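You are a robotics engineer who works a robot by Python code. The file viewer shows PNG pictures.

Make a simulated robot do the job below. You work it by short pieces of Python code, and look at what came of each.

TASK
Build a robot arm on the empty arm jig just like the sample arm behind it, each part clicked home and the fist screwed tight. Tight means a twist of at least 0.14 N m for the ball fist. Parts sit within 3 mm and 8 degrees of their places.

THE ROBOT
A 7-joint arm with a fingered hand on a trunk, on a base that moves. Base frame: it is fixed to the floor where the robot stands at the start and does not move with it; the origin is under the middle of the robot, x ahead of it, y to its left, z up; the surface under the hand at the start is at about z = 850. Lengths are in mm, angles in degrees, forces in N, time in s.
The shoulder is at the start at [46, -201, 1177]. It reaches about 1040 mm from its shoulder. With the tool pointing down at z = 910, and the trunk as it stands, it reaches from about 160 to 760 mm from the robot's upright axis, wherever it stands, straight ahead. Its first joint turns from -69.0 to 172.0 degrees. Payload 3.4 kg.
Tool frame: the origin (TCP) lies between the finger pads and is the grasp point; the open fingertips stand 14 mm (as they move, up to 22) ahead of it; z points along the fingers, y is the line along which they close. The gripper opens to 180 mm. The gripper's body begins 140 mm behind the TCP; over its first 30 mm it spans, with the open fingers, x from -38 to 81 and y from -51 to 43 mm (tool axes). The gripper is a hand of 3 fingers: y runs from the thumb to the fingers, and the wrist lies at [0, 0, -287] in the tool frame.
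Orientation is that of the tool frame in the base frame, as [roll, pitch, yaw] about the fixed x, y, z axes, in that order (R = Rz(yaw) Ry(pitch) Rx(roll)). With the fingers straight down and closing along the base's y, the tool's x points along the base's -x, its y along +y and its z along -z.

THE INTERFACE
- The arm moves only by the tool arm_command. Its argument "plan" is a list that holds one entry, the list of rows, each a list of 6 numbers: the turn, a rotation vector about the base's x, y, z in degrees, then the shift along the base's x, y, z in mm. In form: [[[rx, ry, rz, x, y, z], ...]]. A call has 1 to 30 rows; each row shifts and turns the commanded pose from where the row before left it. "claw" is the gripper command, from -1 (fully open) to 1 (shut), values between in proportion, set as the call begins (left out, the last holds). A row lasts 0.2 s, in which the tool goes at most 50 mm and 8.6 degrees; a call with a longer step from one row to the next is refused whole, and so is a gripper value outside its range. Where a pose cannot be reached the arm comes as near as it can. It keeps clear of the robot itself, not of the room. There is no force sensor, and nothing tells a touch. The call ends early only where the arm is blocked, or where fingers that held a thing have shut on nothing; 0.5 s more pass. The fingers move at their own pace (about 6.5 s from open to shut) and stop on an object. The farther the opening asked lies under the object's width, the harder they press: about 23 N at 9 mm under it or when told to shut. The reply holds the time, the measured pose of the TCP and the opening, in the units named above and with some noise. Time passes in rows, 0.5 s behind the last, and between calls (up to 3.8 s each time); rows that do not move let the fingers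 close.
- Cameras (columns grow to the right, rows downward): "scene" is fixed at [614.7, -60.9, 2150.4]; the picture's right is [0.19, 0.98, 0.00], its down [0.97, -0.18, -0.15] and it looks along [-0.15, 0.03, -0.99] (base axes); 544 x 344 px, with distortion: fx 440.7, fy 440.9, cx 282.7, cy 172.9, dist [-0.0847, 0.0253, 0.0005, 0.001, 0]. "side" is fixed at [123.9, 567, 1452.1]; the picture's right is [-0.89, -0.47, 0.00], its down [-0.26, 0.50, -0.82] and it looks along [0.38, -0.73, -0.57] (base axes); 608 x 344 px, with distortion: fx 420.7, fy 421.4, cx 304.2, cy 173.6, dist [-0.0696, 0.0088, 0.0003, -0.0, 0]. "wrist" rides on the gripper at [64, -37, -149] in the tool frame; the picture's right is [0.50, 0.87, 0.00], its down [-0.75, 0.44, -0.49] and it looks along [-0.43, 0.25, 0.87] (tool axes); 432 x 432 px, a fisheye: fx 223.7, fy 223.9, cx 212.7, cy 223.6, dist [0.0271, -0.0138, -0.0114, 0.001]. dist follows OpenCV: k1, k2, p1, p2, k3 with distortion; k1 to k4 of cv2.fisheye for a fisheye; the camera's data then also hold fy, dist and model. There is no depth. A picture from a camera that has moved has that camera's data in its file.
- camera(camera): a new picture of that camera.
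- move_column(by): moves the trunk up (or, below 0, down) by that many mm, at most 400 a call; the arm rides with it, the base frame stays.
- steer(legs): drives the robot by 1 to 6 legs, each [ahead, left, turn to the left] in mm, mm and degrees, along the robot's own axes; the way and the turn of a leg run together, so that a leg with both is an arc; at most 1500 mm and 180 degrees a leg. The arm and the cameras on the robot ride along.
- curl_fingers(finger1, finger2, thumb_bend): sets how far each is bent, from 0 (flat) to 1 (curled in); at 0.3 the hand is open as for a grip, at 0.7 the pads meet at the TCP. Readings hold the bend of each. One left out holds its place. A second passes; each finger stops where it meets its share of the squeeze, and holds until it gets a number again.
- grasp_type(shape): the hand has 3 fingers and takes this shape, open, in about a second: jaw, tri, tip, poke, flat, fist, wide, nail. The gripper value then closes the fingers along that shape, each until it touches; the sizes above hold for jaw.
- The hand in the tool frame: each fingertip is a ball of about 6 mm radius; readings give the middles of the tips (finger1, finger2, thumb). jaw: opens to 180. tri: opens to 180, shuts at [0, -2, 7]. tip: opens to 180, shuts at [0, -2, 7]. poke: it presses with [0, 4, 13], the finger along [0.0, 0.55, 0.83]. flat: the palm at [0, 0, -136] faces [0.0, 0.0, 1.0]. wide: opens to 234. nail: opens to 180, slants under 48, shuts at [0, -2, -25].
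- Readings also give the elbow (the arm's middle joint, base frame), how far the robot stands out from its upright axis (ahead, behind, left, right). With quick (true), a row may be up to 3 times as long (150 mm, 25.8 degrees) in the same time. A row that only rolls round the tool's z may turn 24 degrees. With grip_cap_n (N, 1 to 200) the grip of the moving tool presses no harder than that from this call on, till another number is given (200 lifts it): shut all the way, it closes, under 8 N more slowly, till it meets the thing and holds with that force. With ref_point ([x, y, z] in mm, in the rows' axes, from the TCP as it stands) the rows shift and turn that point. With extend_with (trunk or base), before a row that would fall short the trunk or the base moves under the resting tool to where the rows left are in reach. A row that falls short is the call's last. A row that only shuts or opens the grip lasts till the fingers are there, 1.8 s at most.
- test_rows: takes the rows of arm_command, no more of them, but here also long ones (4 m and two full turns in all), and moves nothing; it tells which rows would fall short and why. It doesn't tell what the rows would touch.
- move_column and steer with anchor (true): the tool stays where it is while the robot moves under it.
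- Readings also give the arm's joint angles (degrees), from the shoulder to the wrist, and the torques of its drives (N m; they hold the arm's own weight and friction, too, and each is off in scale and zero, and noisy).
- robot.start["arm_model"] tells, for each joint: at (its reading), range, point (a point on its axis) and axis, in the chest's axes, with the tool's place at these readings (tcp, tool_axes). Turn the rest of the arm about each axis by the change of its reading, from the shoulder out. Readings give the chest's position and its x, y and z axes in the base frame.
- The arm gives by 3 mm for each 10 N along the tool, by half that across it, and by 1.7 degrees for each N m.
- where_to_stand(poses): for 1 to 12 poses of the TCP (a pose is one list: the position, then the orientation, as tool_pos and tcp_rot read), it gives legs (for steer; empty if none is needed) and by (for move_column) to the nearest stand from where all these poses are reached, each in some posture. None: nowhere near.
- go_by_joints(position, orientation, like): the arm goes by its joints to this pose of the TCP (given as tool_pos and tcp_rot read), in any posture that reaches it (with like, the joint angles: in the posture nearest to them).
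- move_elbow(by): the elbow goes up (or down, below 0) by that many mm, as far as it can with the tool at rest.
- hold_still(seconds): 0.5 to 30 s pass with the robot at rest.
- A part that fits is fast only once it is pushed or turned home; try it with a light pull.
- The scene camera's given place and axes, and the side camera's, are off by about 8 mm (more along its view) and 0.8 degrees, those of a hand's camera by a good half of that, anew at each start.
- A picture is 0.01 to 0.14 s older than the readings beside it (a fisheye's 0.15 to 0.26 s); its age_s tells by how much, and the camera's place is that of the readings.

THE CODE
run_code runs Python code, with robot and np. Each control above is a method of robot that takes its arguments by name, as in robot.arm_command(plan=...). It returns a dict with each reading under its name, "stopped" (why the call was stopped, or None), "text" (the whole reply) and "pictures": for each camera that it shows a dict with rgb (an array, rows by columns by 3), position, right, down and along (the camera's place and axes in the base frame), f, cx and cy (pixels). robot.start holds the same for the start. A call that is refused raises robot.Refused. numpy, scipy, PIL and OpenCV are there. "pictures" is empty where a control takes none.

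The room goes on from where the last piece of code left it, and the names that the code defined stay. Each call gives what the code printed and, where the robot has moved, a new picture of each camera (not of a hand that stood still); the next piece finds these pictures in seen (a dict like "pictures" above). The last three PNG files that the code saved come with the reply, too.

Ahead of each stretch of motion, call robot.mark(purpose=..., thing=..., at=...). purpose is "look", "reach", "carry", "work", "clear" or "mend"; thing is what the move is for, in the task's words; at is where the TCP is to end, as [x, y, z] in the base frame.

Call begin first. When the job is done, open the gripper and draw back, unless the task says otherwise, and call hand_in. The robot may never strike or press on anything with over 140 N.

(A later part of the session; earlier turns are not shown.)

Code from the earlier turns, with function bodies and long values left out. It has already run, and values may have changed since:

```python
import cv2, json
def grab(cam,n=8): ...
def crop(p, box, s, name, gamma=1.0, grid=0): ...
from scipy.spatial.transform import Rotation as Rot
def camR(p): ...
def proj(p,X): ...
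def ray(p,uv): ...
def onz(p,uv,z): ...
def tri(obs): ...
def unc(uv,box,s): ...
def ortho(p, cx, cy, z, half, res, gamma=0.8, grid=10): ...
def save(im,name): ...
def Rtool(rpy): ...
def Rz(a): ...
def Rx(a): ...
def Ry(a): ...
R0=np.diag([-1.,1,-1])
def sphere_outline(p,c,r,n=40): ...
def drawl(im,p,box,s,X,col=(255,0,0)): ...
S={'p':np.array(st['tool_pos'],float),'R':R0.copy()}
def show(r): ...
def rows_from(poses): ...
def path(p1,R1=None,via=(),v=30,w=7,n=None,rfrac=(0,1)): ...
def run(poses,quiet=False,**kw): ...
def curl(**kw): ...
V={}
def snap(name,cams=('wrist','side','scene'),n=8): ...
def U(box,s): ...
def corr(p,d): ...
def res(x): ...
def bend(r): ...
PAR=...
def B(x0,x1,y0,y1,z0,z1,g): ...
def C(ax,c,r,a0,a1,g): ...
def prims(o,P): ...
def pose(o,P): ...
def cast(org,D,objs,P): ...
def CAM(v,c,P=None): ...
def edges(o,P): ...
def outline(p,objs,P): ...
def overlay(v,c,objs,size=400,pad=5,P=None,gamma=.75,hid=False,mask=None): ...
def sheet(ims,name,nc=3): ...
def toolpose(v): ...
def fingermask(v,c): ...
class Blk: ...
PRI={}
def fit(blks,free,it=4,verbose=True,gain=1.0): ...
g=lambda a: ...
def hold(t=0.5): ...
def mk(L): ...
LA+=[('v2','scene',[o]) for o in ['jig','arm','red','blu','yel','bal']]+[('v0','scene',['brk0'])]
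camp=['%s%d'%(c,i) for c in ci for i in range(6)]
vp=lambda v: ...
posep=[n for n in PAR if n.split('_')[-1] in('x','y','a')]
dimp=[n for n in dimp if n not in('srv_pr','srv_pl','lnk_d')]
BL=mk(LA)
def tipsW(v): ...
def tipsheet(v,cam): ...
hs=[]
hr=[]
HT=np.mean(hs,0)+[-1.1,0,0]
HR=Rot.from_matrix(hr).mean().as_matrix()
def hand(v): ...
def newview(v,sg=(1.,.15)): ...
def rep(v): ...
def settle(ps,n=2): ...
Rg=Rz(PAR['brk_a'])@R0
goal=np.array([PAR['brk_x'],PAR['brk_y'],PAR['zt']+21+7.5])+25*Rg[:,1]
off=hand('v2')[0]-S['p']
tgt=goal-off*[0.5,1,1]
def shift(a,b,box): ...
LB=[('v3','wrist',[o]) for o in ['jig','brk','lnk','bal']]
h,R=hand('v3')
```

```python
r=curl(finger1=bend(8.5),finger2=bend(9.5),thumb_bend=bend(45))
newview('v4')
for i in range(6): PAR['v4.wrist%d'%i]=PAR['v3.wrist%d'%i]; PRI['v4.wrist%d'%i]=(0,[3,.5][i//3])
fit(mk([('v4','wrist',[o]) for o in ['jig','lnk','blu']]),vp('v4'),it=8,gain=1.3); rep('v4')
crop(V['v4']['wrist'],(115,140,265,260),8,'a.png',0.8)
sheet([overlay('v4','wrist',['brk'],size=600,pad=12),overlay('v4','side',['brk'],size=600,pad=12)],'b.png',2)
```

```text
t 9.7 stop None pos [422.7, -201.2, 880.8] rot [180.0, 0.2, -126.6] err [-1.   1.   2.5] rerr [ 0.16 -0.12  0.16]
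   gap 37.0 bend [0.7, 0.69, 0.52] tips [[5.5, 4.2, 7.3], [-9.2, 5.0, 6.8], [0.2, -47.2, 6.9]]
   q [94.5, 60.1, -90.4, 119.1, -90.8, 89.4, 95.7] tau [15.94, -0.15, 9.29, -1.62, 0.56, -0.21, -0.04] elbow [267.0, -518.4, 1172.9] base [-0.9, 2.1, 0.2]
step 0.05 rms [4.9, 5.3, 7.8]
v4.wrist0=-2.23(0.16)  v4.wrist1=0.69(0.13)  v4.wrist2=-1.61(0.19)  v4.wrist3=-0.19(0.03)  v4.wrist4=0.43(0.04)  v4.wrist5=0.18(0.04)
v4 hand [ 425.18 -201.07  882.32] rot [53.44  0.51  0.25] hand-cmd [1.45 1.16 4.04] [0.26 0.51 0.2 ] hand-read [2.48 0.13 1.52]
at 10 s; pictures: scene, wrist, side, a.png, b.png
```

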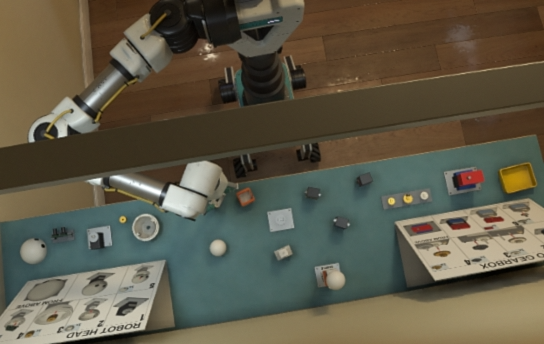

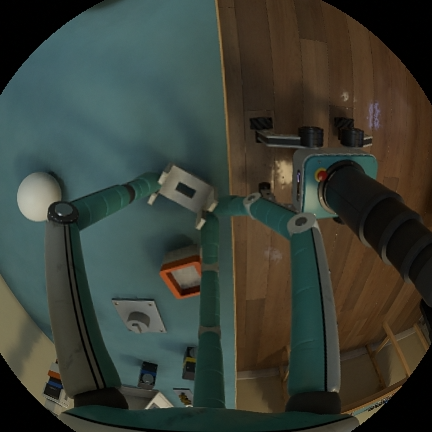

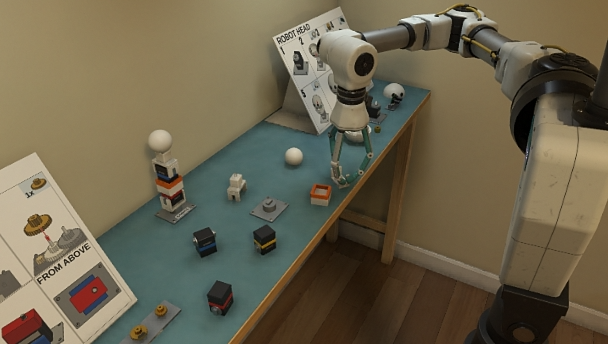

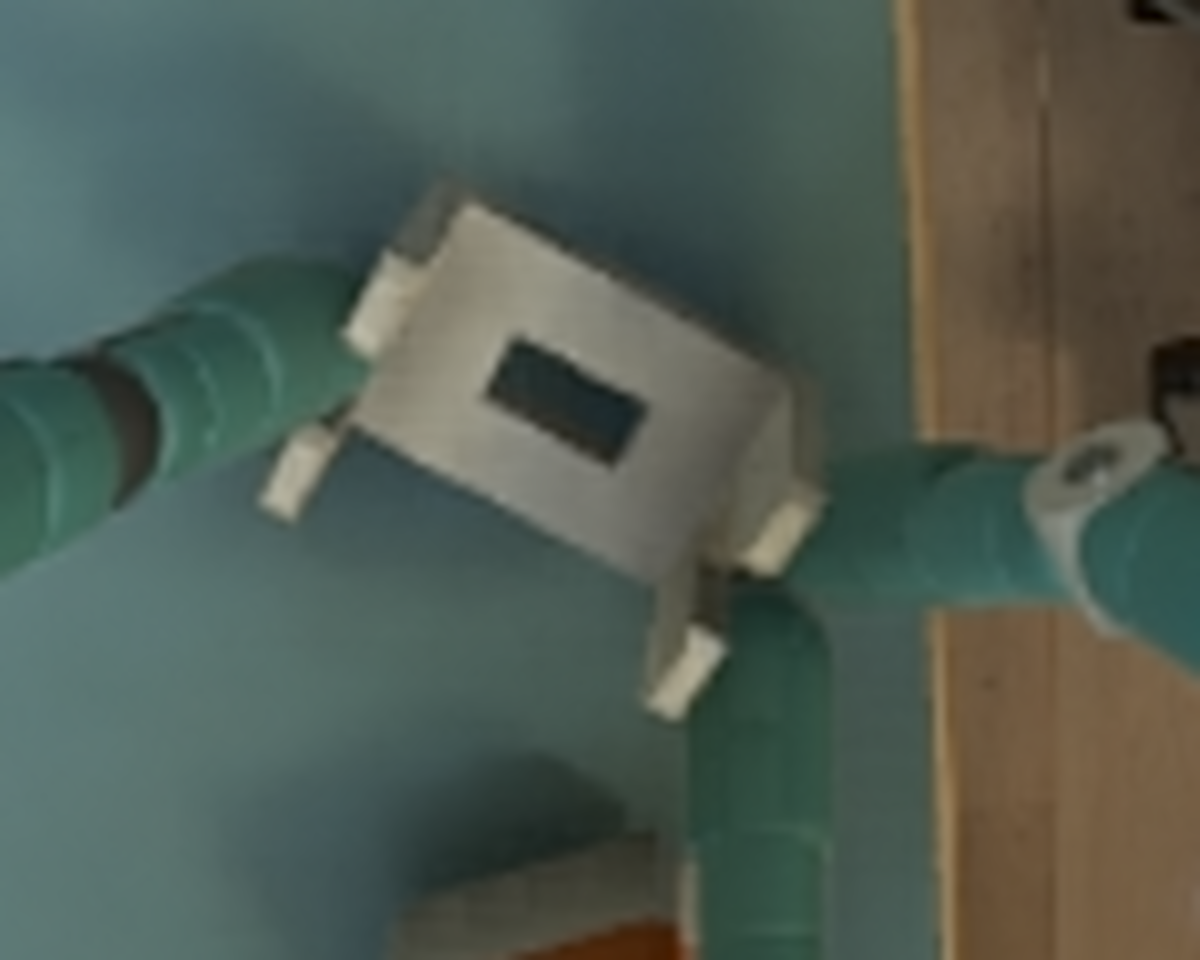

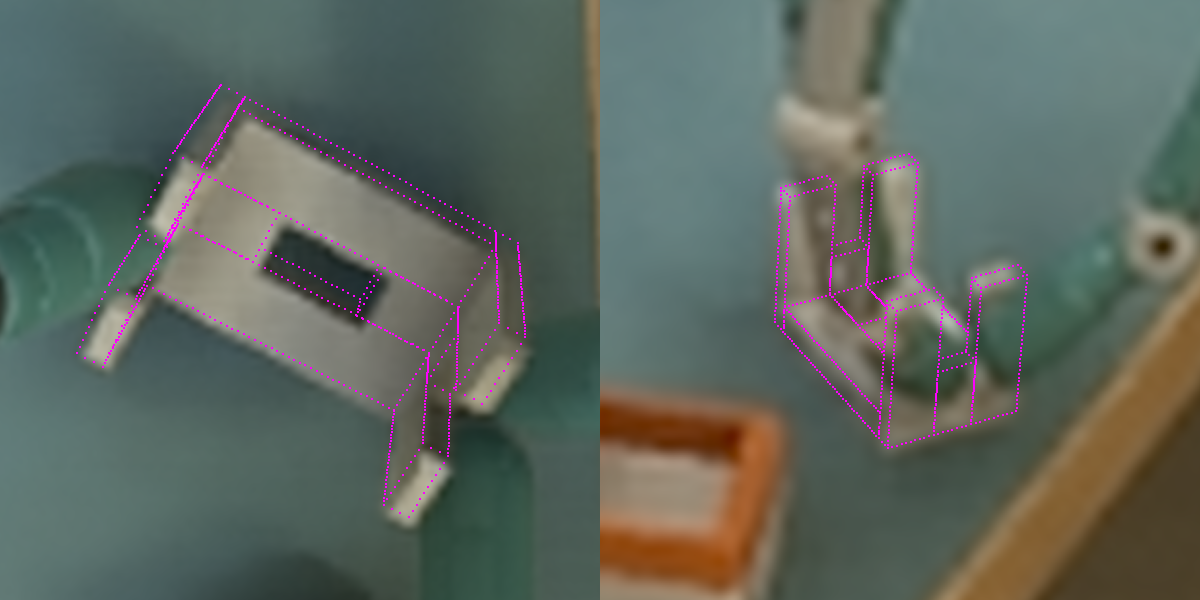

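```python
def setpose(o,t,R):
    PAR[o+'_x'],PAR[o+'_y'],PAR[o+'_z']=map(float,t)
    z=R[:,2]; ax=np.cross([0,0,1],z); s_=np.linalg.norm(ax); rv=ax/max(s_,1e-12)*np.degrees(np.arctan2(s_,z[2]))
    Q=Rot.from_rotvec(rv,degrees=True).as_matrix().T@R
    PAR[o+'_rx'],PAR[o+'_ry'],PAR[o+'_a']=float(rv[0]),float(rv[1]),float(np.degrees(np.arctan2(Q[1,0],Q[0,0])))
p6=lambda o:[o+'_'+k for k in('x','y','z','a','rx','ry')]
def inhand(v,o):
    h,R=hand(v); t,Q=pose(o,PAR); a,b=R.T@(t-h),R.T@Q
    print(o,'in hand',a,'rot',Rot.from_matrix(R0@b).as_euler('zyx',degrees=True)); return a,b
setpose('brk4',*pose('brk',PAR))
for k in range(2): fit(mk([('v4','wrist',['brk4']),('v4','side',['brk4'])]),p6('brk4'),it=10,gain=1.3)
IH=inhand('v4','brk4')
sheet([overlay('v4','wrist',['brk4'],size=600,pad=12),overlay('v4','side',['brk4'],size=600,pad=12)],'b.png',2)
def tipsW(v):
    h,R=hand(v); return np.array(V[v]['r']['fingertips'])@R.T+h
sheet(tipsheet('v4','wrist')+tipsheet('v4','side'),'a.png')
t,Q=pose('brk4',PAR); print((tipsW('v4')-t)@Q)
```

```text
step 0.06 rms [4.3, 4.7]
brk4_x=444.62(0.04)  brk4_y=-212.48(0.05)  brk4_z=852.03(0.10)  brk4_a=51.98(0.11)  brk4_rx=1.37(0.14)  brk4_ry=-0.31(0.15)
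step 0.03 rms [4.3, 5.8]
brk4_x=444.64(0.05)  brk4_y=-212.45(0.05)  brk4_z=851.93(0.11)  brk4_a=51.97(0.11)  brk4_rx=1.40(0.14)  brk4_ry=-0.37(0.15)
brk4 in hand [ -2.51 -22.71  30.17] rot [-1.46 -1.45 -0.03]
[[ -8.11  26.7   23.07]
 [  6.58  27.87  23.2 ]
 [ -1.5  -24.55  23.32]]
at 10 s; pictures: b.png, a.png
```

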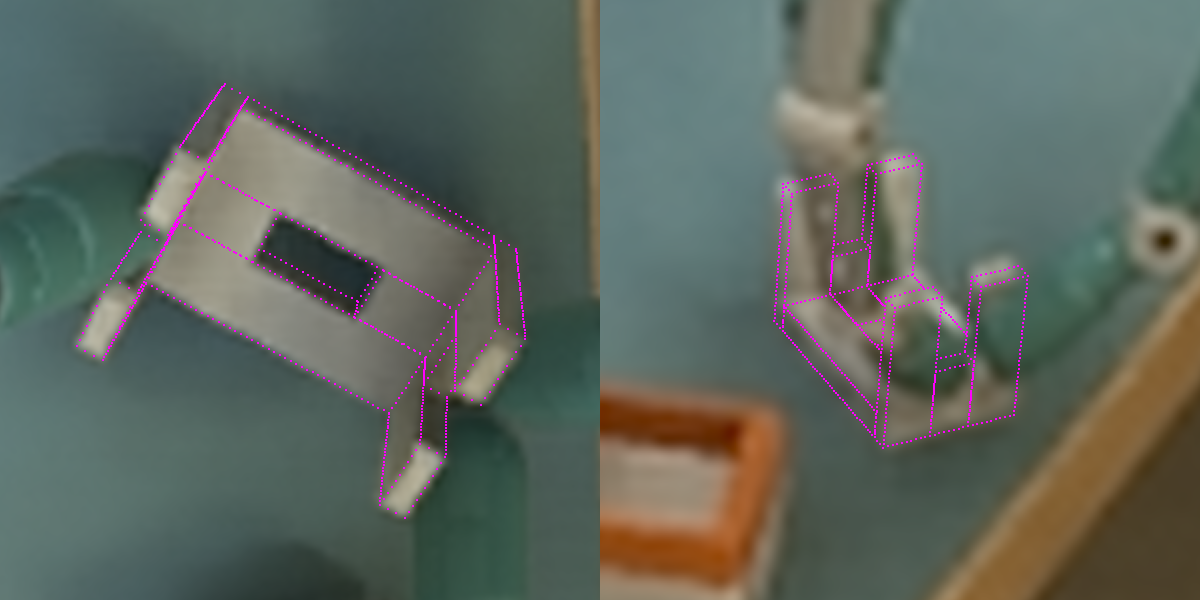

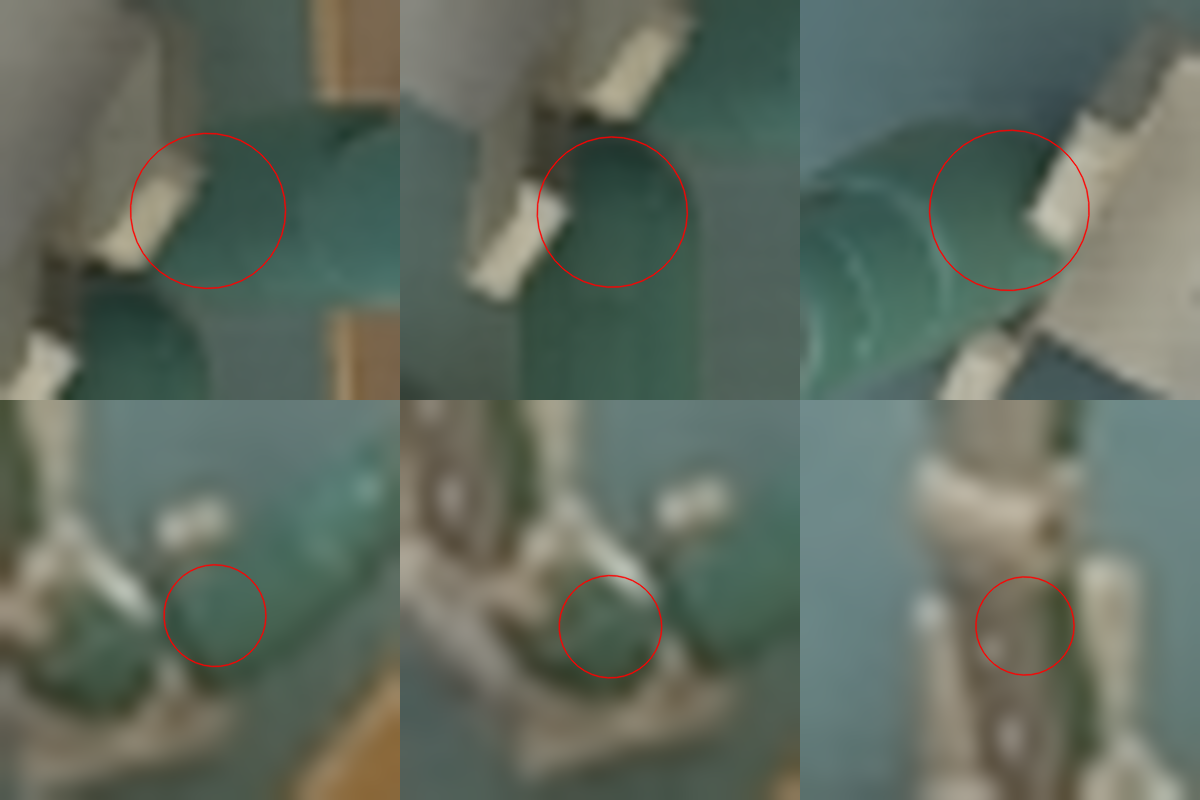

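```python
def hand_for(t,Q,IH):
    R=Q@IH[1].T; return np.array(t)-R@IH[0],R
JX=np.array([PAR['jig_x'],PAR['jig_y']]); 
h,R=hand_for([*JX,886],Rz(PAR['jig_a']),IH); print(h)
tgt=h-[1.4,0,3.5]
robot.mark(purpose='carry',thing='shoulder bracket',at=(h-[0,0,15]).tolist())
r=run(settle(path(tgt,R,via=[S['p']+[0,0,65],tgt+[0,0,30]],v=22,rfrac=(.1,.9)),3))
def track(v,o,IH,static,sg=(3,.5),cams=('wrist','side'),under=[]):
    newview(v,sg); h,R=hand(v); setpose(o,h+R@IH[0],R@IH[1])
track('v5','brk5',IH,[]); rep('v5')
sheet([overlay('v5','wrist',['brk5','jig'],size=600,pad=8),overlay('v5','side',['brk5','jig'],size=600,pad=8)],'b.png',2)
sheet([overlay('v5','wrist',[o]) for o in ['arm','lnk','bal','blu','yel','red']],'a.png')
```

```text
[538.13 -20.42 916.23]
t 13.6 stop None pos [535.6, -20.1, 914.8] rot [179.8, -1.6, 179.8] err [-1.1  0.3  2.1] rerr [0.17 0.15 0.19]
   gap 37.0 bend [0.7, 0.69, 0.52] tips [[5.5, 4.2, 7.3], [-9.2, 5.0, 6.8], [0.2, -47.2, 6.9]]
   q [97.8, 27.2, -90.1, 89.2, -86.3, 91.7, 152.4] tau [22.12, -0.76, 10.08, -2.41, 0.54, -0.23, -0.09] elbow [403.4, -347.6, 1190.7] base [-0.9, 2.1, 0.2]
v5 hand [537.14 -22.   914.52] rot [-0.28  1.55  0.19] hand-cmd [ 0.41 -1.58  1.79] [0.16 0.1  0.12] hand-read [ 1.54 -1.9  -0.28]
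at 14 s; pictures: scene, wrist, side, b.png, a.png
```

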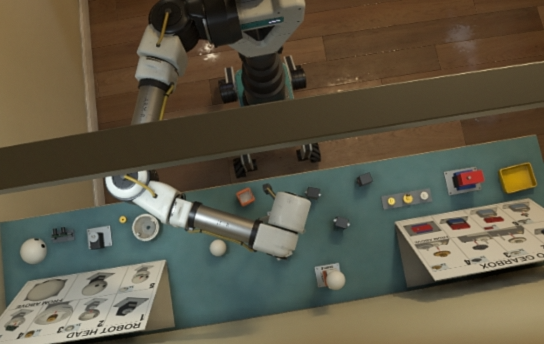

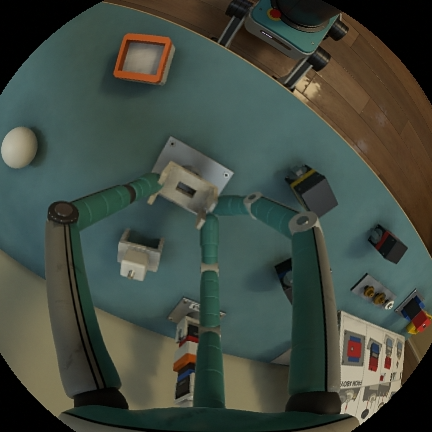

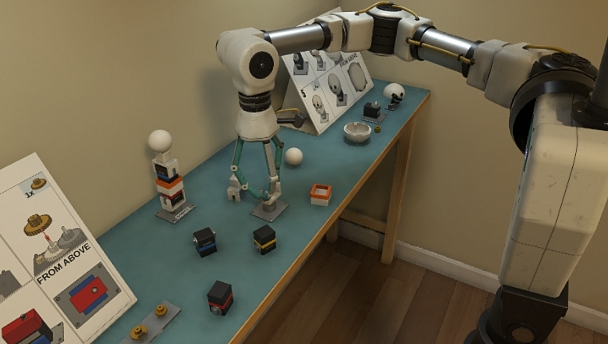

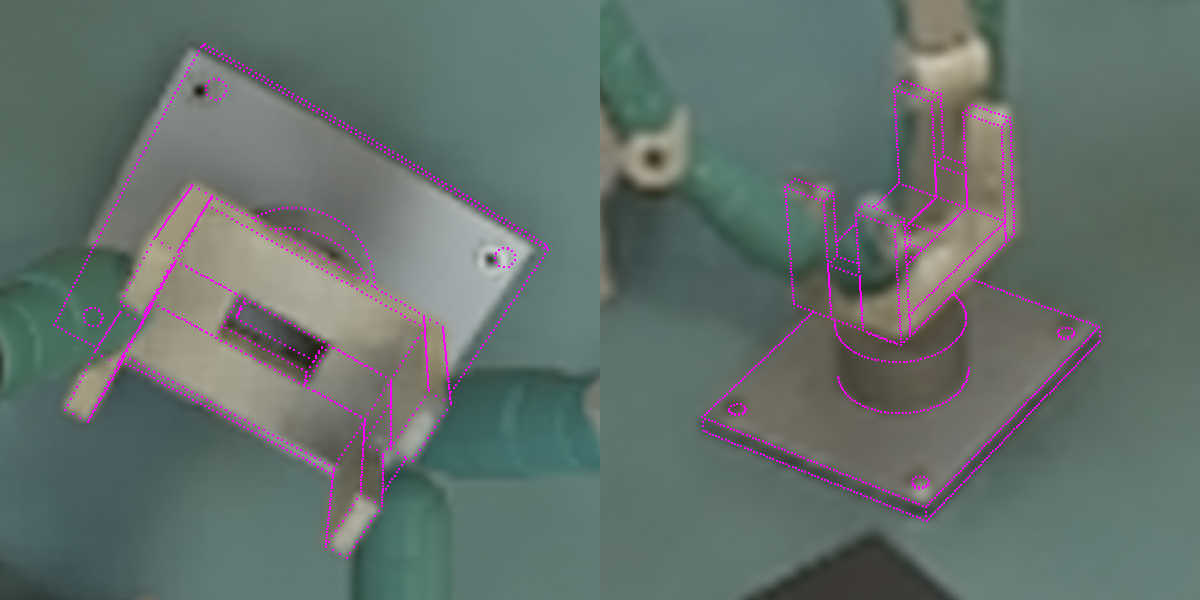

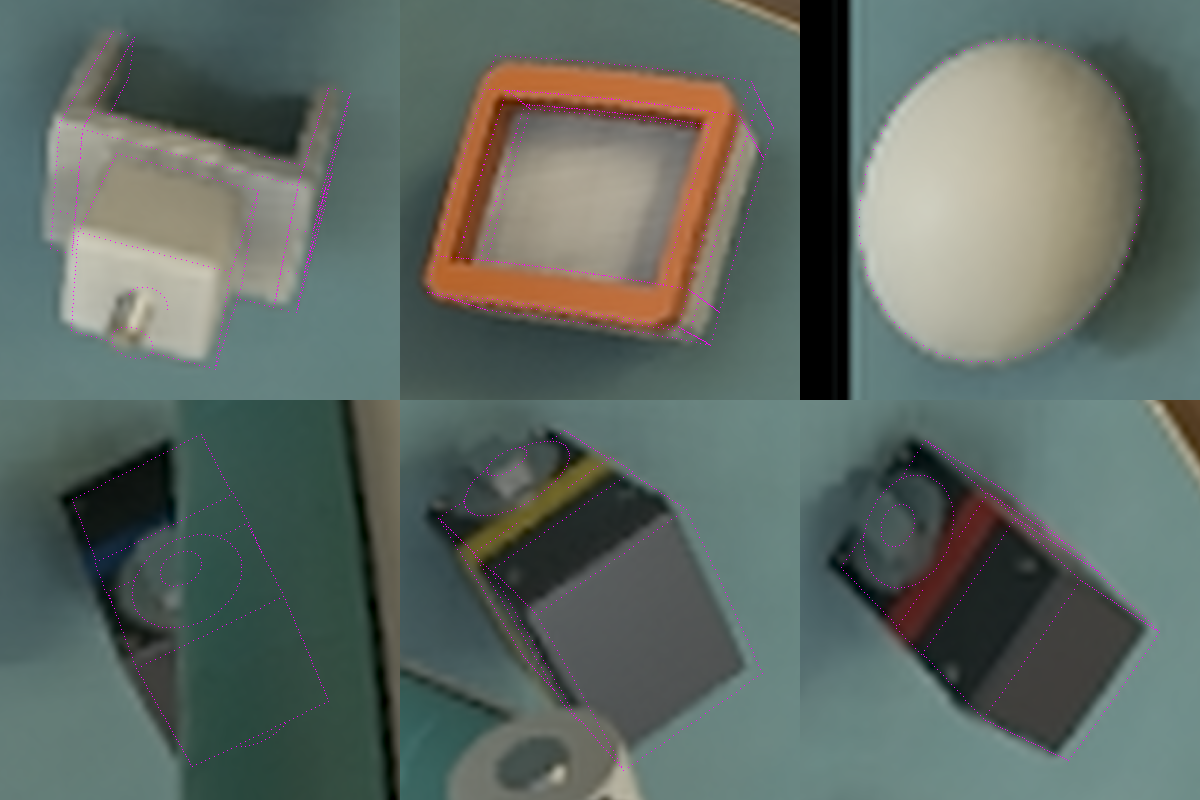

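```python
def rz_of(v,uv,k):
    p=CAM(v,'wrist'); h,R=hand(v); o=R.T@(p['position']-h); d=R.T@ray(p,uv)[0]
    u=np.array([[.866,.5,0],[-.866,.5,0],[0,-1,0]][k]); n=np.cross(u,[0,0,1]); X=o-d*(o@n)/(d@n); return np.round([X@u,X[2]],1)
for v,uv,k in [('v0',(54,211),2),('v1',(50,210),2),('v2',(53,212),2),('v4',(63,212),2),('v0',(358,211),0),('v1',(360,211),0),('v2',(320,216),0),('v4',(303,224),0),('v2',(269,197),0),('v4',(251,205),0),('v1',(317,178),0),('v0',(337,165),0),('v4',(130,194),2),('v2',(118,187),2),('v4',(102,402),2),('v4',(312,404),0)]:
    print(v,k,np.hypot(*V[v]['r']['fingertips'][k][:2]).round(1),rz_of(v,uv,k))
```

```text
v0 2 95.7 [ 79.7 -74.3]
v1 2 65.3 [ 81.5 -75.1]
v2 2 60.7 [ 79.6 -75.3]
v4 2 47.2 [ 76.  -71.9]
v0 0 95.5 [ 77.2 -71.6]
v1 0 64.6 [ 77.9 -72.3]
v2 0 22.4 [ 61.1 -61.8]
v4 0 6.9 [ 51.9 -61.4]
v2 0 22.4 [ 43.8 -19.8]
v4 0 6.9 [ 31.  -18.6]
v1 0 64.6 [ 76.3 -25.8]
v0 0 95.5 [ 93.7 -22.2]
v4 2 47.2 [ 55.7 -28.8]
v2 2 60.7 [ 64.5 -27.7]
v4 2 47.2 [  31.9 -137.2]
v4 0 6.9 [  31.2 -137.1]
at 14 s; pictures: none, as the robot has not moved
```

```python
def fingerchain(tp):
    tp=np.array(tp); r_=np.hypot(*tp[:2]); a=np.degrees(np.arctan2(tp[1],tp[0])); a=min([30,150,-90],key=lambda b:abs(a-b)); u=np.array([np.cos(np.radians(a)),np.sin(np.radians(a)),0])
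    rs=[7,22,47,63,96]; f=lambda y:np.interp(r_,rs,y)
    return [tp,u*f([30,43,60,73,93])+[0,0,f([-18,-20,-23,-25,-23])],u*f([52,61,74,79,78])+[0,0,f([-61,-62,-70,-73,-73])],u*31.5+[0,0,-137]]
def fingermask(v,c):
    p=CAM(v,c); t,R=hand(v); m=np.ones(p['rgb'].shape[:2],np.uint8)
    for tp in V[v]['r']['fingertips']:
        tp,k1,k2,k3=fingerchain(tp)
        for a,b,rad in [(tp,k1,9.),(k1,k2,9.),(k2,k3,10.),(k2,k2,10.5),(k1,k1,10)]:
            xs=np.linspace(a,b,5)
            for x0,x1 in zip(xs[:-1],xs[1:]):
                q=np.vstack([proj(p,sphere_outline(p,R@x+t,rad+(c!='wrist')*1.5,16)) for x in (x0,x1)])
                cv2.fillConvexPoly(m,cv2.convexHull(np.round(q).astype(np.int32)),0)
    if c=='wrist':
        yy,xx=np.mgrid[:432,:432]; m[np.hypot(xx-p['cx'],yy-p['cy'])>240]=0; m[400:]=0
    m[:2]=0; m[-2:]=0; m[:,:2]=0; m[:,-2:]=0
    return m
for k in range(2): fit(mk([('v5','wrist',[o]) for o in ['arm','lnk','bal','yel','red']]),vp('v5'),it=8,gain=1.3)
h,R=hand('v5'); setpose('brk5',h+R@IH[0],R@IH[1])
LC=[('v5','wrist',[o]) for o in ['arm','lnk','bal','yel','red']]+[('v5','wrist',['brk5','jig']),('v5','side',['brk5','jig'])]
for v in ['v0','v1','v2','v3','v5']:
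    for i in range(6): PRI['%s.wrist%d'%(v,i)]=(0,[1.5,.2][i//3])
allv=sum([vp(v) for v in ['v0','v1','v2','v3','v5']],[])
LB+=[('v3','wrist',['blu'])]
fit(mk(LA+LB+LC),camp+allv+posep+['zt']+dimp+p6('brk5'),it=12,gain=1.3)
for v in ['v0','v1','v2','v3','v5']: rep(v)
IH=inhand('v5','brk5')
sheet([overlay('v5','wrist',['brk5','jig'],size=600,pad=8),overlay('v5','side',['brk5','jig'],size=600,pad=8)],'b.png',2)
save((V['v5']['wrist']['rgb']*(0.4+0.6*fingermask('v5','wrist')[...,None])).astype(np.uint8),'a.png')
```

```text
step 0.01 rms [5.6, 6.2, 4.2, 5.8, 6.3]
v5.wrist0=1.90(0.07)  v5.wrist1=0.30(0.09)  v5.wrist2=-1.65(0.04)  v5.wrist3=-0.10(0.02)  v5.wrist4=0.02(0.01)  v5.wrist5=0.01(0.01)
step 0.01 rms [5.6, 6.2, 4.2, 5.9, 6.7]
v5.wrist0=1.94(0.07)  v5.wrist1=0.48(0.09)  v5.wrist2=-1.62(0.04)  v5.wrist3=-0.05(0.02)  v5.wrist4=0.02(0.01)  v5.wrist5=0.01(0.01)
step 1.29 rms [3.1, 6.4, 5.4, 5.7, 5.8, 4.8, 6.3, 5.0, 3.7, 5.7, 5.2, 5.5, 5.0, 5.1, 4.2, 5.1, 5.5, 4.9, 6.5, 6.4, 6.3, 6.7, 3.5, 5.1, 5.8, 7.0, 5.8, 8.9, 7.6, 5.6, 5.3, 5.0, 3.2, 4.3, 3.6, 5.1, 5.1, 4.2, 6.9, 5.1, 4.8, 5.1, 4.0, 7.7, 5.5, 6.1, 4.1, 5.6, 6.5, 4.5, 5.2]
wrist0=-0.92(0.66)  wrist1=-1.02(0.66)  wrist2=-2.64(0.66)  wrist3=-0.43(0.09)  wrist4=0.47(0.09)  wrist5=-0.04(0.09)  side0=-3.53(0.32)  side1=-4.37(0.37)  side2=8.04(0.23)  side3=-0.03(0.02)  side4=-0.18(0.02)  side5=-0.28(0.02)  scene0=3.00(1.40)  scene1=7.08(1.24)  scene2=5.59(0.51)  scene3=0.86(0.06)  scene4=0.37(0.06)  scene5=0.29(0.03)  v0.wrist0=0.72(0.67)  v0.wrist1=-1.30(0.67)  v0.wrist2=-0.02(0.66)  v0.wrist3=-0.13(0.09)  v0.wrist4=-0.09(0.09)  v0.wrist5=0.00(0.09)  v1.wrist0=-0.28(0.66)  v1.wrist1=-0.76(0.66)  v1.wrist2=1.44(0.66)  v1.wrist3=-0.02(0.09)  v1.wrist4=0.09(0.09)  v1.wrist5=0.01(0.09)  v2.wrist0=-1.54(0.66)  v2.wrist1=-0.25(0.66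)  v2.wrist2=0.32(0.66)  v2.wrist3=0.04(0.09)  v2.wrist4=0.18(0.09)  v2.wrist5=-0.00(0.09)  v3.wrist0=-1.33(0.66)  v3.wrist1=1.61(0.66)  v3.wrist2=-1.10(0.66)  v3.wrist3=-0.01(0.09)  v3.wrist4=-0.01(0.09)  v3.wrist5=-0.03(0.09)  v5.wrist0=2.21(0.66)  v5.wrist1=0.46(0.66)  v5.wrist2=-1.30(0.66)  v5.wrist3=0.01(0.09)  v5.wrist4=-0.06(0.09)  v5.wrist5=0.00(0.09)  jig_x=539.74(0.05)  jig_y=-43.12(0.05)  jig_a=-1.74(0.05)  brk_x=445.35(0.06)  brk_y=-214.37(0.06)  brk_a=53.43(0.06)  red_x=473.29(0.09)  red_y=219.09(0.10)  red_a=8.56(0.18)  yel_x=483.71(0.06)  yel_y=62.97(0.07)  yel_a=-21.75(0.15)  blu_x=582.68(0.09)  blu_y=124.59(0.10)  blu_a=-28.49(0.26)  lnk_x=456.11(0.05)  lnk_y=-129.91(0.05)  lnk_a=14.31(0.07)  arm_x=633.71(0.09)  arm_y=-53.70(0.06)  arm_a=12.89(0.13)  bal_x=584.53(0.08)  bal_y=-233.79(0.06)  brk0_x=495.30(0.08)  brk0_y=-215.42(0.07)  brk0_a=52.85(0.13)  zt=852.64(0.07)  jig_px=58.77(0.06)  jig_py=70.60(0.06)  jig_t=3.98(0.07)  jig_r=14.43(0.04)  jig_h=18.78(0.10)  jig_kx=6.83(0.12)  jig_ky=14.77(0.17)  jig_kh=5.92(0.19)  jig_sx=23.94(0.07)  jig_sy=29.56(0.07)  brk_L=45.10(0.05)  brk_W=28.05(0.04)  brk_t=5.80(0.10)  brk_w=3.68(0.03)  brk_H=30.43(0.10)  brk_s=8.14(0.08)  brk_sb=14.68(0.17)  brk_hx=7.90(0.05)  brk_hy=15.99(0.08)  srv_L=32.20(0.08)  srv_W=27.34(0.05)  srv_H=45.22(0.08)  srv_b0=18.66(0.16)  srv_b1=26.67(0.14)  srv_hz=10.71(0.08)  srv_hr=10.13(0.06)  srv_ht=2.56(0.12)  srv_bo=0.21(0.07)  lnk_X=40.96(0.06)  lnk_Y=41.08(0.06)  lnk_o=0.17(0.07)  lnk_H=27.29(0.08)  lnk_h=18.07(0.10)  lnk_px=28.64(0.08)  lnk_py=33.83(0.08)  arm_L=45.43(0.12)  arm_W=27.72(0.14)  arm_t=5.41(0.17)  arm_w=4.15(0.13)  arm_H=30.24(0.13)  arm_s=9.74(0.50)  arm_sb=16.36(0.90)  arm_bx=21.71(0.14)  arm_by=24.59(0.11)  arm_bh=21.41(0.12)  arm_sr=3.16(0.11)  arm_sh=9.88(0.23)  bal_r=23.07(0.02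)  bal_c=20.18(0.10)  brk5_x=537.06(0.09)  brk5_y=-42.90(0.08)  brk5_z=887.32(0.17)  brk5_a=-0.96(0.17)  brk5_rx=0.87(0.22)  brk5_ry=0.85(0.27)
v0 hand [ 444.88   36.68 1083.18] rot [ 0.01 -0.04  0.14] hand-cmd [ 0.18 -1.12  0.88] [ 0.14 -0.04  0.01] hand-read [ 0.18 -1.12  0.88]
v1 hand [ 471.75 -100.83 1003.92] rot [30.06  0.14 -0.1 ] hand-cmd [ 1.75 -0.83  3.92] [-0.1   0.14  0.06] hand-read [ 1.45 -1.43 -0.68]
v2 hand [ 479.69 -199.85  924.9 ] rot [53.    0.01  0.19] hand-cmd [3.19 2.75 2.9 ] [ 0.19  0.01 -0.  ] hand-read [1.09 0.15 1.4 ]
v3 hand [ 425.47 -200.28  883.04] rot [53.45  0.14  0.13] hand-cmd [1.74 1.95 4.77] [0.13 0.14 0.22] hand-read [2.97 0.82 2.34]
v5 hand [536.02 -20.28 916.84] rot [-0.26  1.5   0.25] hand-cmd [-0.71  0.15  4.11] [0.22 0.05 0.14] hand-read [ 0.42 -0.18  2.04]
brk5 in hand [ -1.91 -22.75  29.39] rot [-0.69 -0.65  0.62]
at 14 s; pictures: b.png, a.png
```

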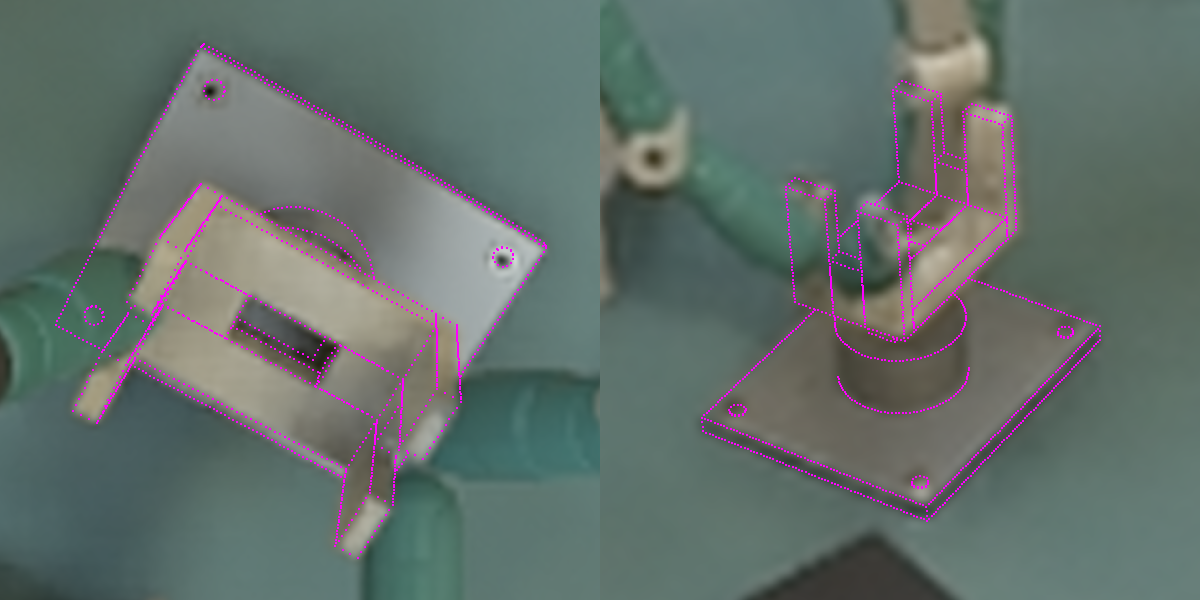

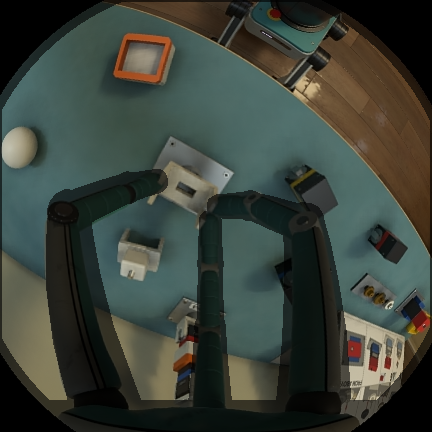

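```python
def copyview(v,u):
    # start the new view's pose from the last fitted one plus the change in the readings
    pu=CAM(u,'wrist'); hu,Ru=hand(u); ru,rv=V[u]['r'],V[v]['r']
    Rn=Rtool(rv['tcp_rot'])@Rtool(ru['tcp_rot']).T@Ru; hn=hu+np.array(rv['tool_pos'])-ru['tool_pos']
    Rc=Rn@HR.T; pc=hn-Rc@HT; p=V[v]['wrist']
    d=np.r_[camR(p).T@(pc-p['position']),Rot.from_matrix(camR(p).T@Rc).as_rotvec(degrees=True)]
    for i in range(6): PAR['%s.wrist%d'%(v,i)]=float(d[i]-PAR['wrist%d'%i]); PRI['%s.wrist%d'%(v,i)]=(PAR['%s.wrist%d'%(v,i)],[1.5,.15][i//3])
def pp(o): print(o,np.array([PAR.get(n,np.nan) for n in p6(o)]))
def measure(v,u,o,IH,stack,statics,side=True,pic=True,tilt=1.5):
    newview(v); copyview(v,u)
    L=[(v,'wrist',[s_]) for s_ in statics]
    if L: fit(mk(L),vp(v),it=8,gain=1.3,verbose=False)
    h,R=hand(v); setpose(o,h+R@IH[0],R@IH[1])
    for n in p6(o): PRI[n]=(PAR[n],tilt if n[-2:] in('rx','ry') else 3)
    L+=[(v,'wrist',[o]+stack)]+([(v,'side',[o]+stack)] if side else [])
    for k in range(2): bl=mk(L); fit(bl,vp(v)+p6(o),it=7,gain=1.3,verbose=False)
    print('rms',[round(float(b.rms),1) for b in bl]); rep(v); pp(o)
    if pic: sheet([overlay(v,'wrist',[o]+stack,size=600,pad=8),overlay(v,'side',[o]+stack,size=600,pad=8)],'b.png',2)
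    return inhand(v,o)
def correct(v,o,t,Q,k=1.0,pivot=(0,0,0)):
    # commanded pose that brings the object's pivot point to t, and its orientation (by share k) to Q
    t0,Q0=pose(o,PAR); t0=t0+Q0@np.array(pivot,float); h,R=hand(v); dR=Rot.from_rotvec(k*Rot.from_matrix(Q@Q0.T).as_rotvec()).as_matrix()
    h1=np.array(t)+dR@(h-t0); c,Rc=V[v]['cmd']; print('shift',h1-h,'turn',Rot.from_matrix(dR).as_rotvec(degrees=True)); return c+h1-h,dR@Rc
JX=np.array([PAR['jig_x'],PAR['jig_y']]); JA=PAR['jig_a']
tgt,R=correct('v5','brk5',[*JX,879.3],Rz(JA),0.6)
r=run(settle(path(tgt,R,n=3),3))
IH=measure('v6','v5','brk6',IH,['jig'],['arm','lnk','bal','yel','red'])
```

```text
shift [ 2.6   0.06 -8.24] turn [-0.52 -0.5  -0.47]
t 14.9 stop None pos [538.0, -19.2, 905.5] rot [-179.8, -1.1, 179.3] err [-1.3  1.2  1. ] rerr [0.29 0.16 0.17]
   gap 37.0 bend [0.7, 0.69, 0.52] tips [[5.5, 4.2, 7.3], [-9.2, 5.0, 6.8], [0.2, -47.2, 6.9]]
   q [97.3, 26.6, -90.7, 88.8, -87.3, 91.2, 153.0] tau [22.0, -0.62, 11.13, -1.92, 0.65, -0.21, 0.05] elbow [404.6, -344.0, 1192.7] base [-0.9, 2.1, 0.2]
rms [5.4, 6.0, 4.0, 5.8, 6.4, 4.8, 5.8]
v6 hand [538.43 -19.16 907.74] rot [-0.78  1.2  -0.26] hand-cmd [-0.91  1.2   3.25] [0.22 0.26 0.09] hand-read [0.43 0.04 2.24]
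brk6 [539.52 -41.91 877.32  -1.47   0.75   2.08]
brk6 in hand [ -2.04 -22.59  30.5 ] rot [-0.69  0.89  1.  ]
at 15 s; pictures: scene, wrist, side, b.png
```

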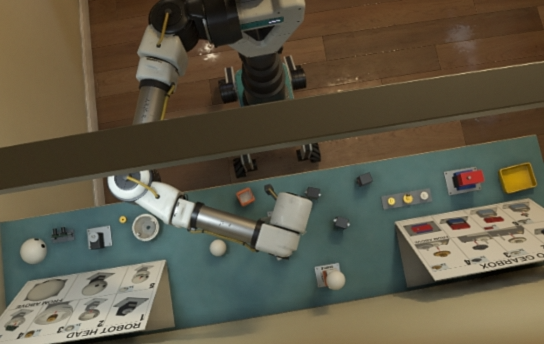

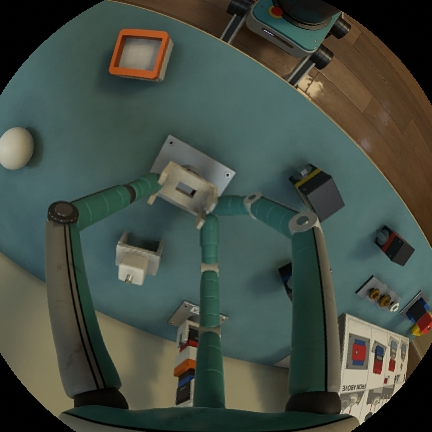

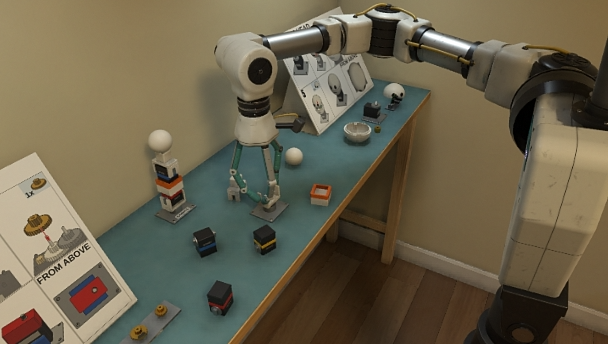

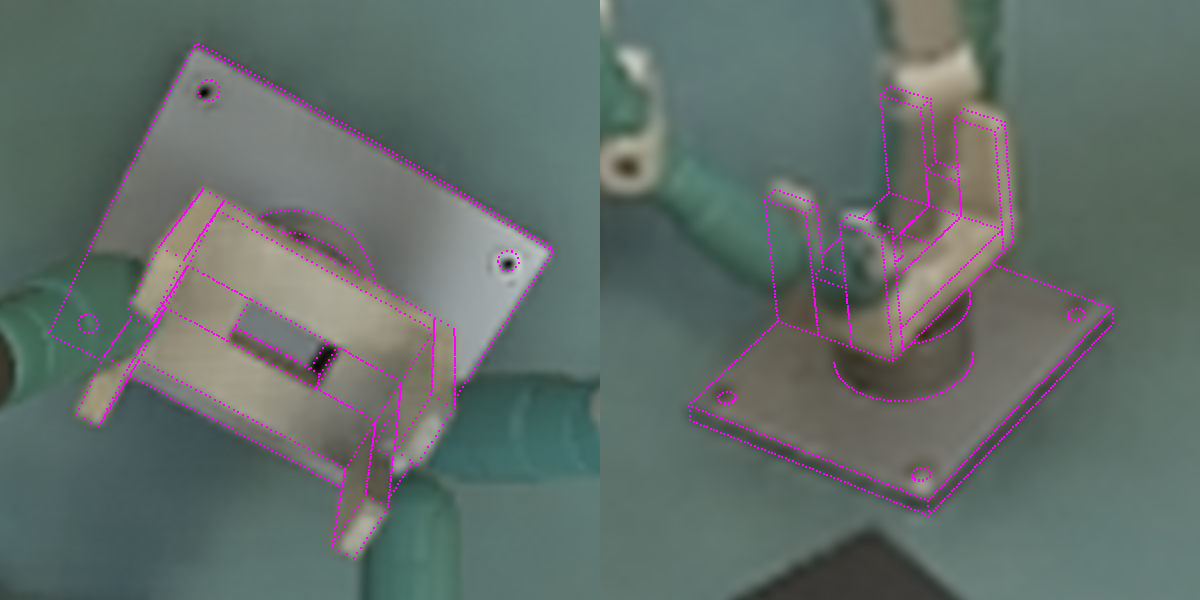

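```python
robot.mark(purpose='work',thing='shoulder bracket',at=[538,-20.5,899])
p=S['p'].copy(); R=S['R']
ps=[(p+[0.1,-1.4,0],R),(p+[0.1,-1.5,-.7],R),(p+[0.1,-1.5,-3],R),(p+[0.1,-1.5,-5],R),(p+[0.1,-1.5,-7],R)]
r=run(settle(ps,3))
IH=measure('v7','v6','brk7',IH,['jig'],['arm','lnk','bal','yel','red'])
sheet([crop(V[v]['wrist'],(140,150,230,235),6,None,.8) for v in ['v4','v5','v6','v7']],'a.png',2)
```

```text
t 16.6 stop None pos [539.3, -20.4, 900.2] rot [-179.5, -1.1, 179.2] err [-0.1  1.5  2.7] rerr [-0.01  0.16  0.08]
   gap 36.6 bend [0.69, 0.69, 0.52] tips [[5.5, 4.2, 7.3], [-7.4, 5.1, 6.3], [0.2, -47.2, 6.9]]
   q [96.9, 26.7, -90.9, 88.8, -87.7, 90.9, 152.9] tau [22.37, -1.1, 9.97, -2.88, 0.27, -0.23, 0.02] elbow [402.5, -343.9, 1189.8] base [-0.9, 2.1, 0.2]
rms [5.4, 5.9, 4.2, 5.5, 6.9, 4.6, 5.3]
v7 hand [538.71 -20.51 902.  ] rot [-0.78  1.2  -0.34] hand-cmd [-0.72  1.35  4.5 ] [0.14 0.25 0.08] hand-read [-0.59 -0.11  1.8 ]
brk7 [540.89 -43.44 871.85  -1.33   0.22  -1.69]
brk7 in hand [ -3.12 -22.71  30.23] rot [-0.53 -2.88  0.61]
at 17 s; pictures: scene, wrist, side, b.png, a.png
```

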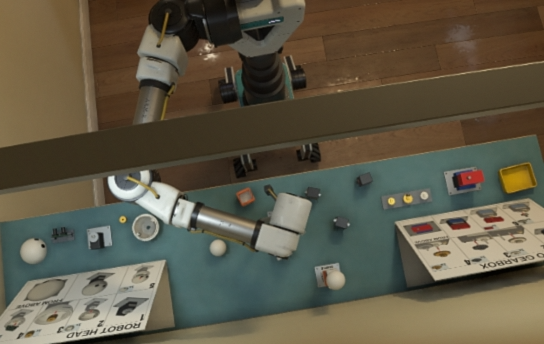

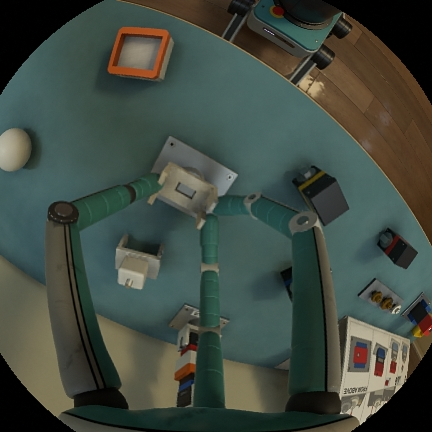

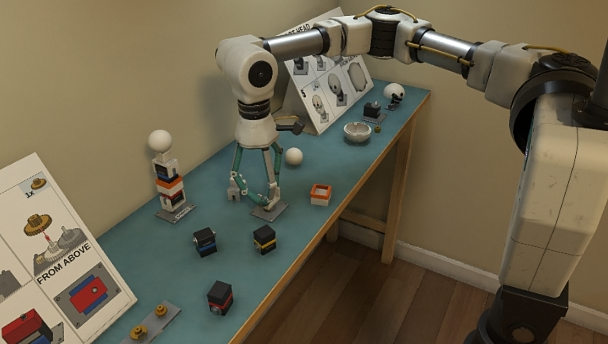

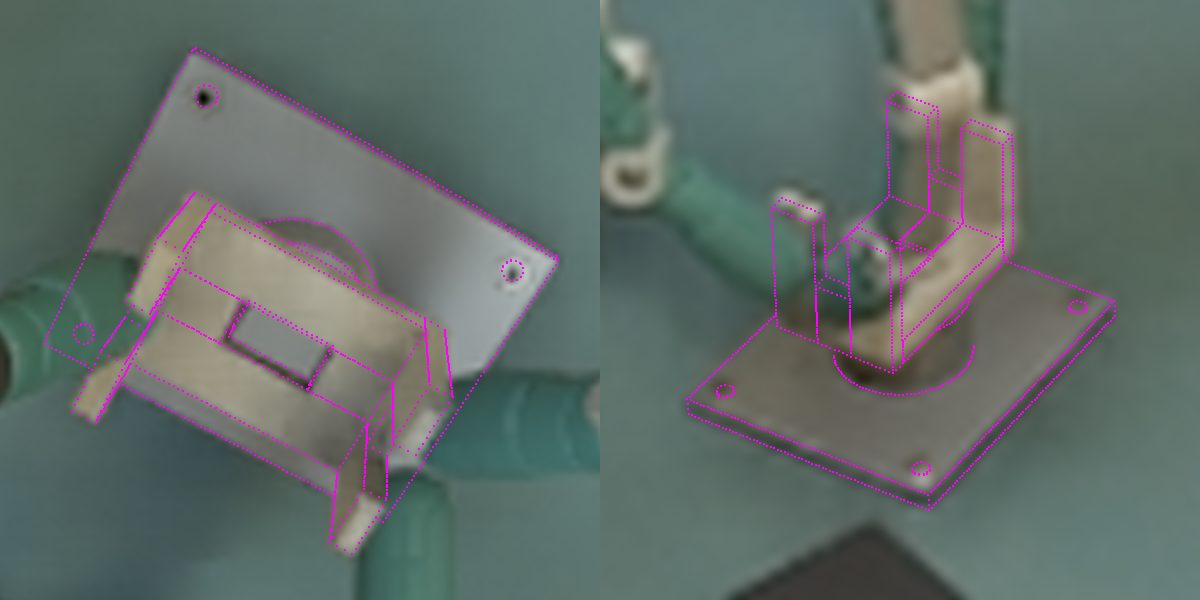

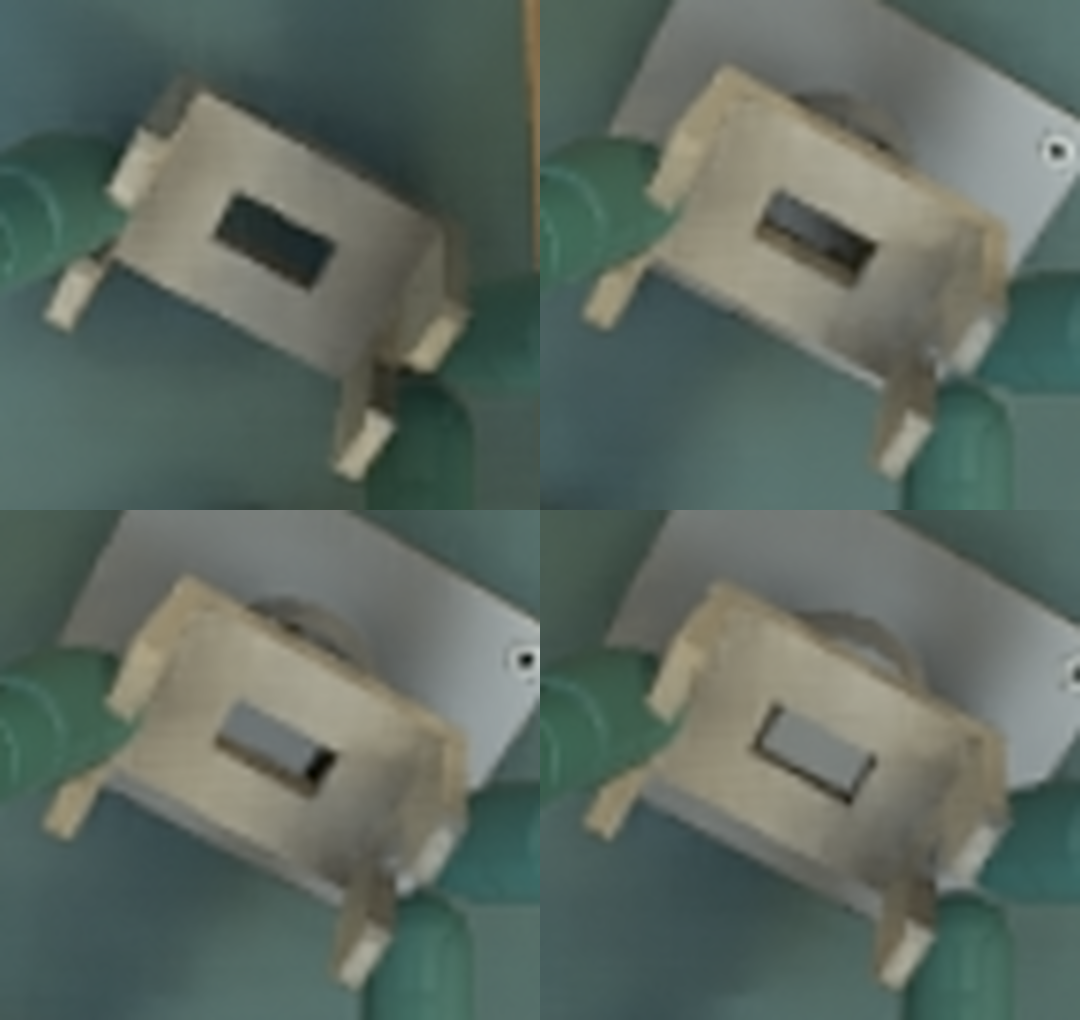

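```python
AM=robot.start['arm_model']
def fk(r):
    q=np.array(r['joint angles']); Cm=np.array(r['chest axes']).T; c0_=np.array(r['chest position'])
    R=np.eye(3); t=np.zeros(3); ax=[]; pt_=[]
    for i in range(7):
        a=R@np.array(AM['axis'][i]); p_=R@np.array(AM['point'][i])+t; ax.append(Cm@a); pt_.append(Cm@p_+c0_)
        Q=Rot.from_rotvec(a/np.linalg.norm(a)*(q[i]-AM['at'][i]),degrees=True).as_matrix(); R=Q@R; t=Q@(t-p_)+p_
    tcp=Cm@(R@np.array(AM['tcp'])+t)+c0_
    return tcp,np.array(ax),np.array(pt_)
SG=np.array([.6,.5,.45,.35,.07,.07,.05])
def force(r,refs,at=(0,0,0)):
    tcp,ax,pt_=fk(r); J=np.cross(ax,(tcp+Rtool(r['tcp_rot'])@np.array(at,float)-pt_)/1000)
    d=np.array(r['joint torques'])-np.mean([x['joint torques'] for x in refs],0)
    return np.linalg.lstsq(-J/SG[:,None],d/SG,rcond=None)[0]
REF=[V['v5']['r'],V['v6']['r']]
def brief(r,at=(0,-22,25)): print('t',r['time_s'],'cmd',S['p'],'pos',r['tool_pos'],'err',np.round(np.array(r['tool_pos'])-S['p'],1),'F',force(r,REF,at).round(1),'tips',r['fingertips'],r['stopped'])
print(fk(r)[0]); brief(r)
def step(d,n=2,s=1,**kw):
    p=S['p'].copy(); r=run(settle([(p+np.array(d,float)*(i+1)/n,S['R']) for i in range(n)],s),quiet=True,**kw); brief(r); return r
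step([0,0,-3.5]); step([0,0,-3.5],s=2)
IH8=measure('v8','v7','brk8',IH,['jig'],['arm','lnk','bal','yel','red'])
sheet([crop(V[v]['wrist'],(140,150,230,235),6,None,.8) for v in ['v7','v8']]+[crop(V[v]['side'],(248,178,293,220),12,None,.8)[np.r_[0:504,0:6]] for v in ['v7','v8']],'a.png',2)
```

```text
[534.6  -18.11 902.64]
t 16.6 cmd [539.43 -21.86 897.49] pos [539.3, -20.4, 900.2] err [-0.1  1.5  2.7] F [-0.8  0.4  0.7] tips [[5.5, 4.2, 7.3], [-7.4, 5.1, 6.3], [0.2, -47.2, 6.9]] None
t 17.3 cmd [539.43 -21.86 893.99] pos [538.8, -20.0, 898.5] err [-0.6  1.9  4.5] F [-0.8  1.8  6.6] tips [[5.5, 4.2, 7.3], [-7.4, 5.1, 6.3], [0.0, -45.9, 6.6]] None
t 18.7 cmd [539.43 -21.86 890.49] pos [538.5, -21.1, 891.7] err [-0.9  0.8  1.2] F [-0.5 -1.1  1.6] tips [[8.1, 6.4, 6.2], [-8.5, 6.1, 7.1], [-0.2, -49.4, 7.6]] None
rms [5.2, 6.0, 4.3, 5.2, 7.3, 5.6, 6.4]
v8 hand [539.79 -21.04 894.41] rot [-0.86  1.24 -0.38] hand-cmd [0.36 0.82 3.91] [0.1  0.29 0.01] hand-read [1.29 0.06 2.71]
brk8 [541.61 -44.29 868.84  -2.56  -2.88  -2.43]
brk8 in hand [ -2.72 -23.04  25.68] rot [-1.82 -3.7  -2.45]
at 19 s; pictures: scene, wrist, side, b.png, a.png
```

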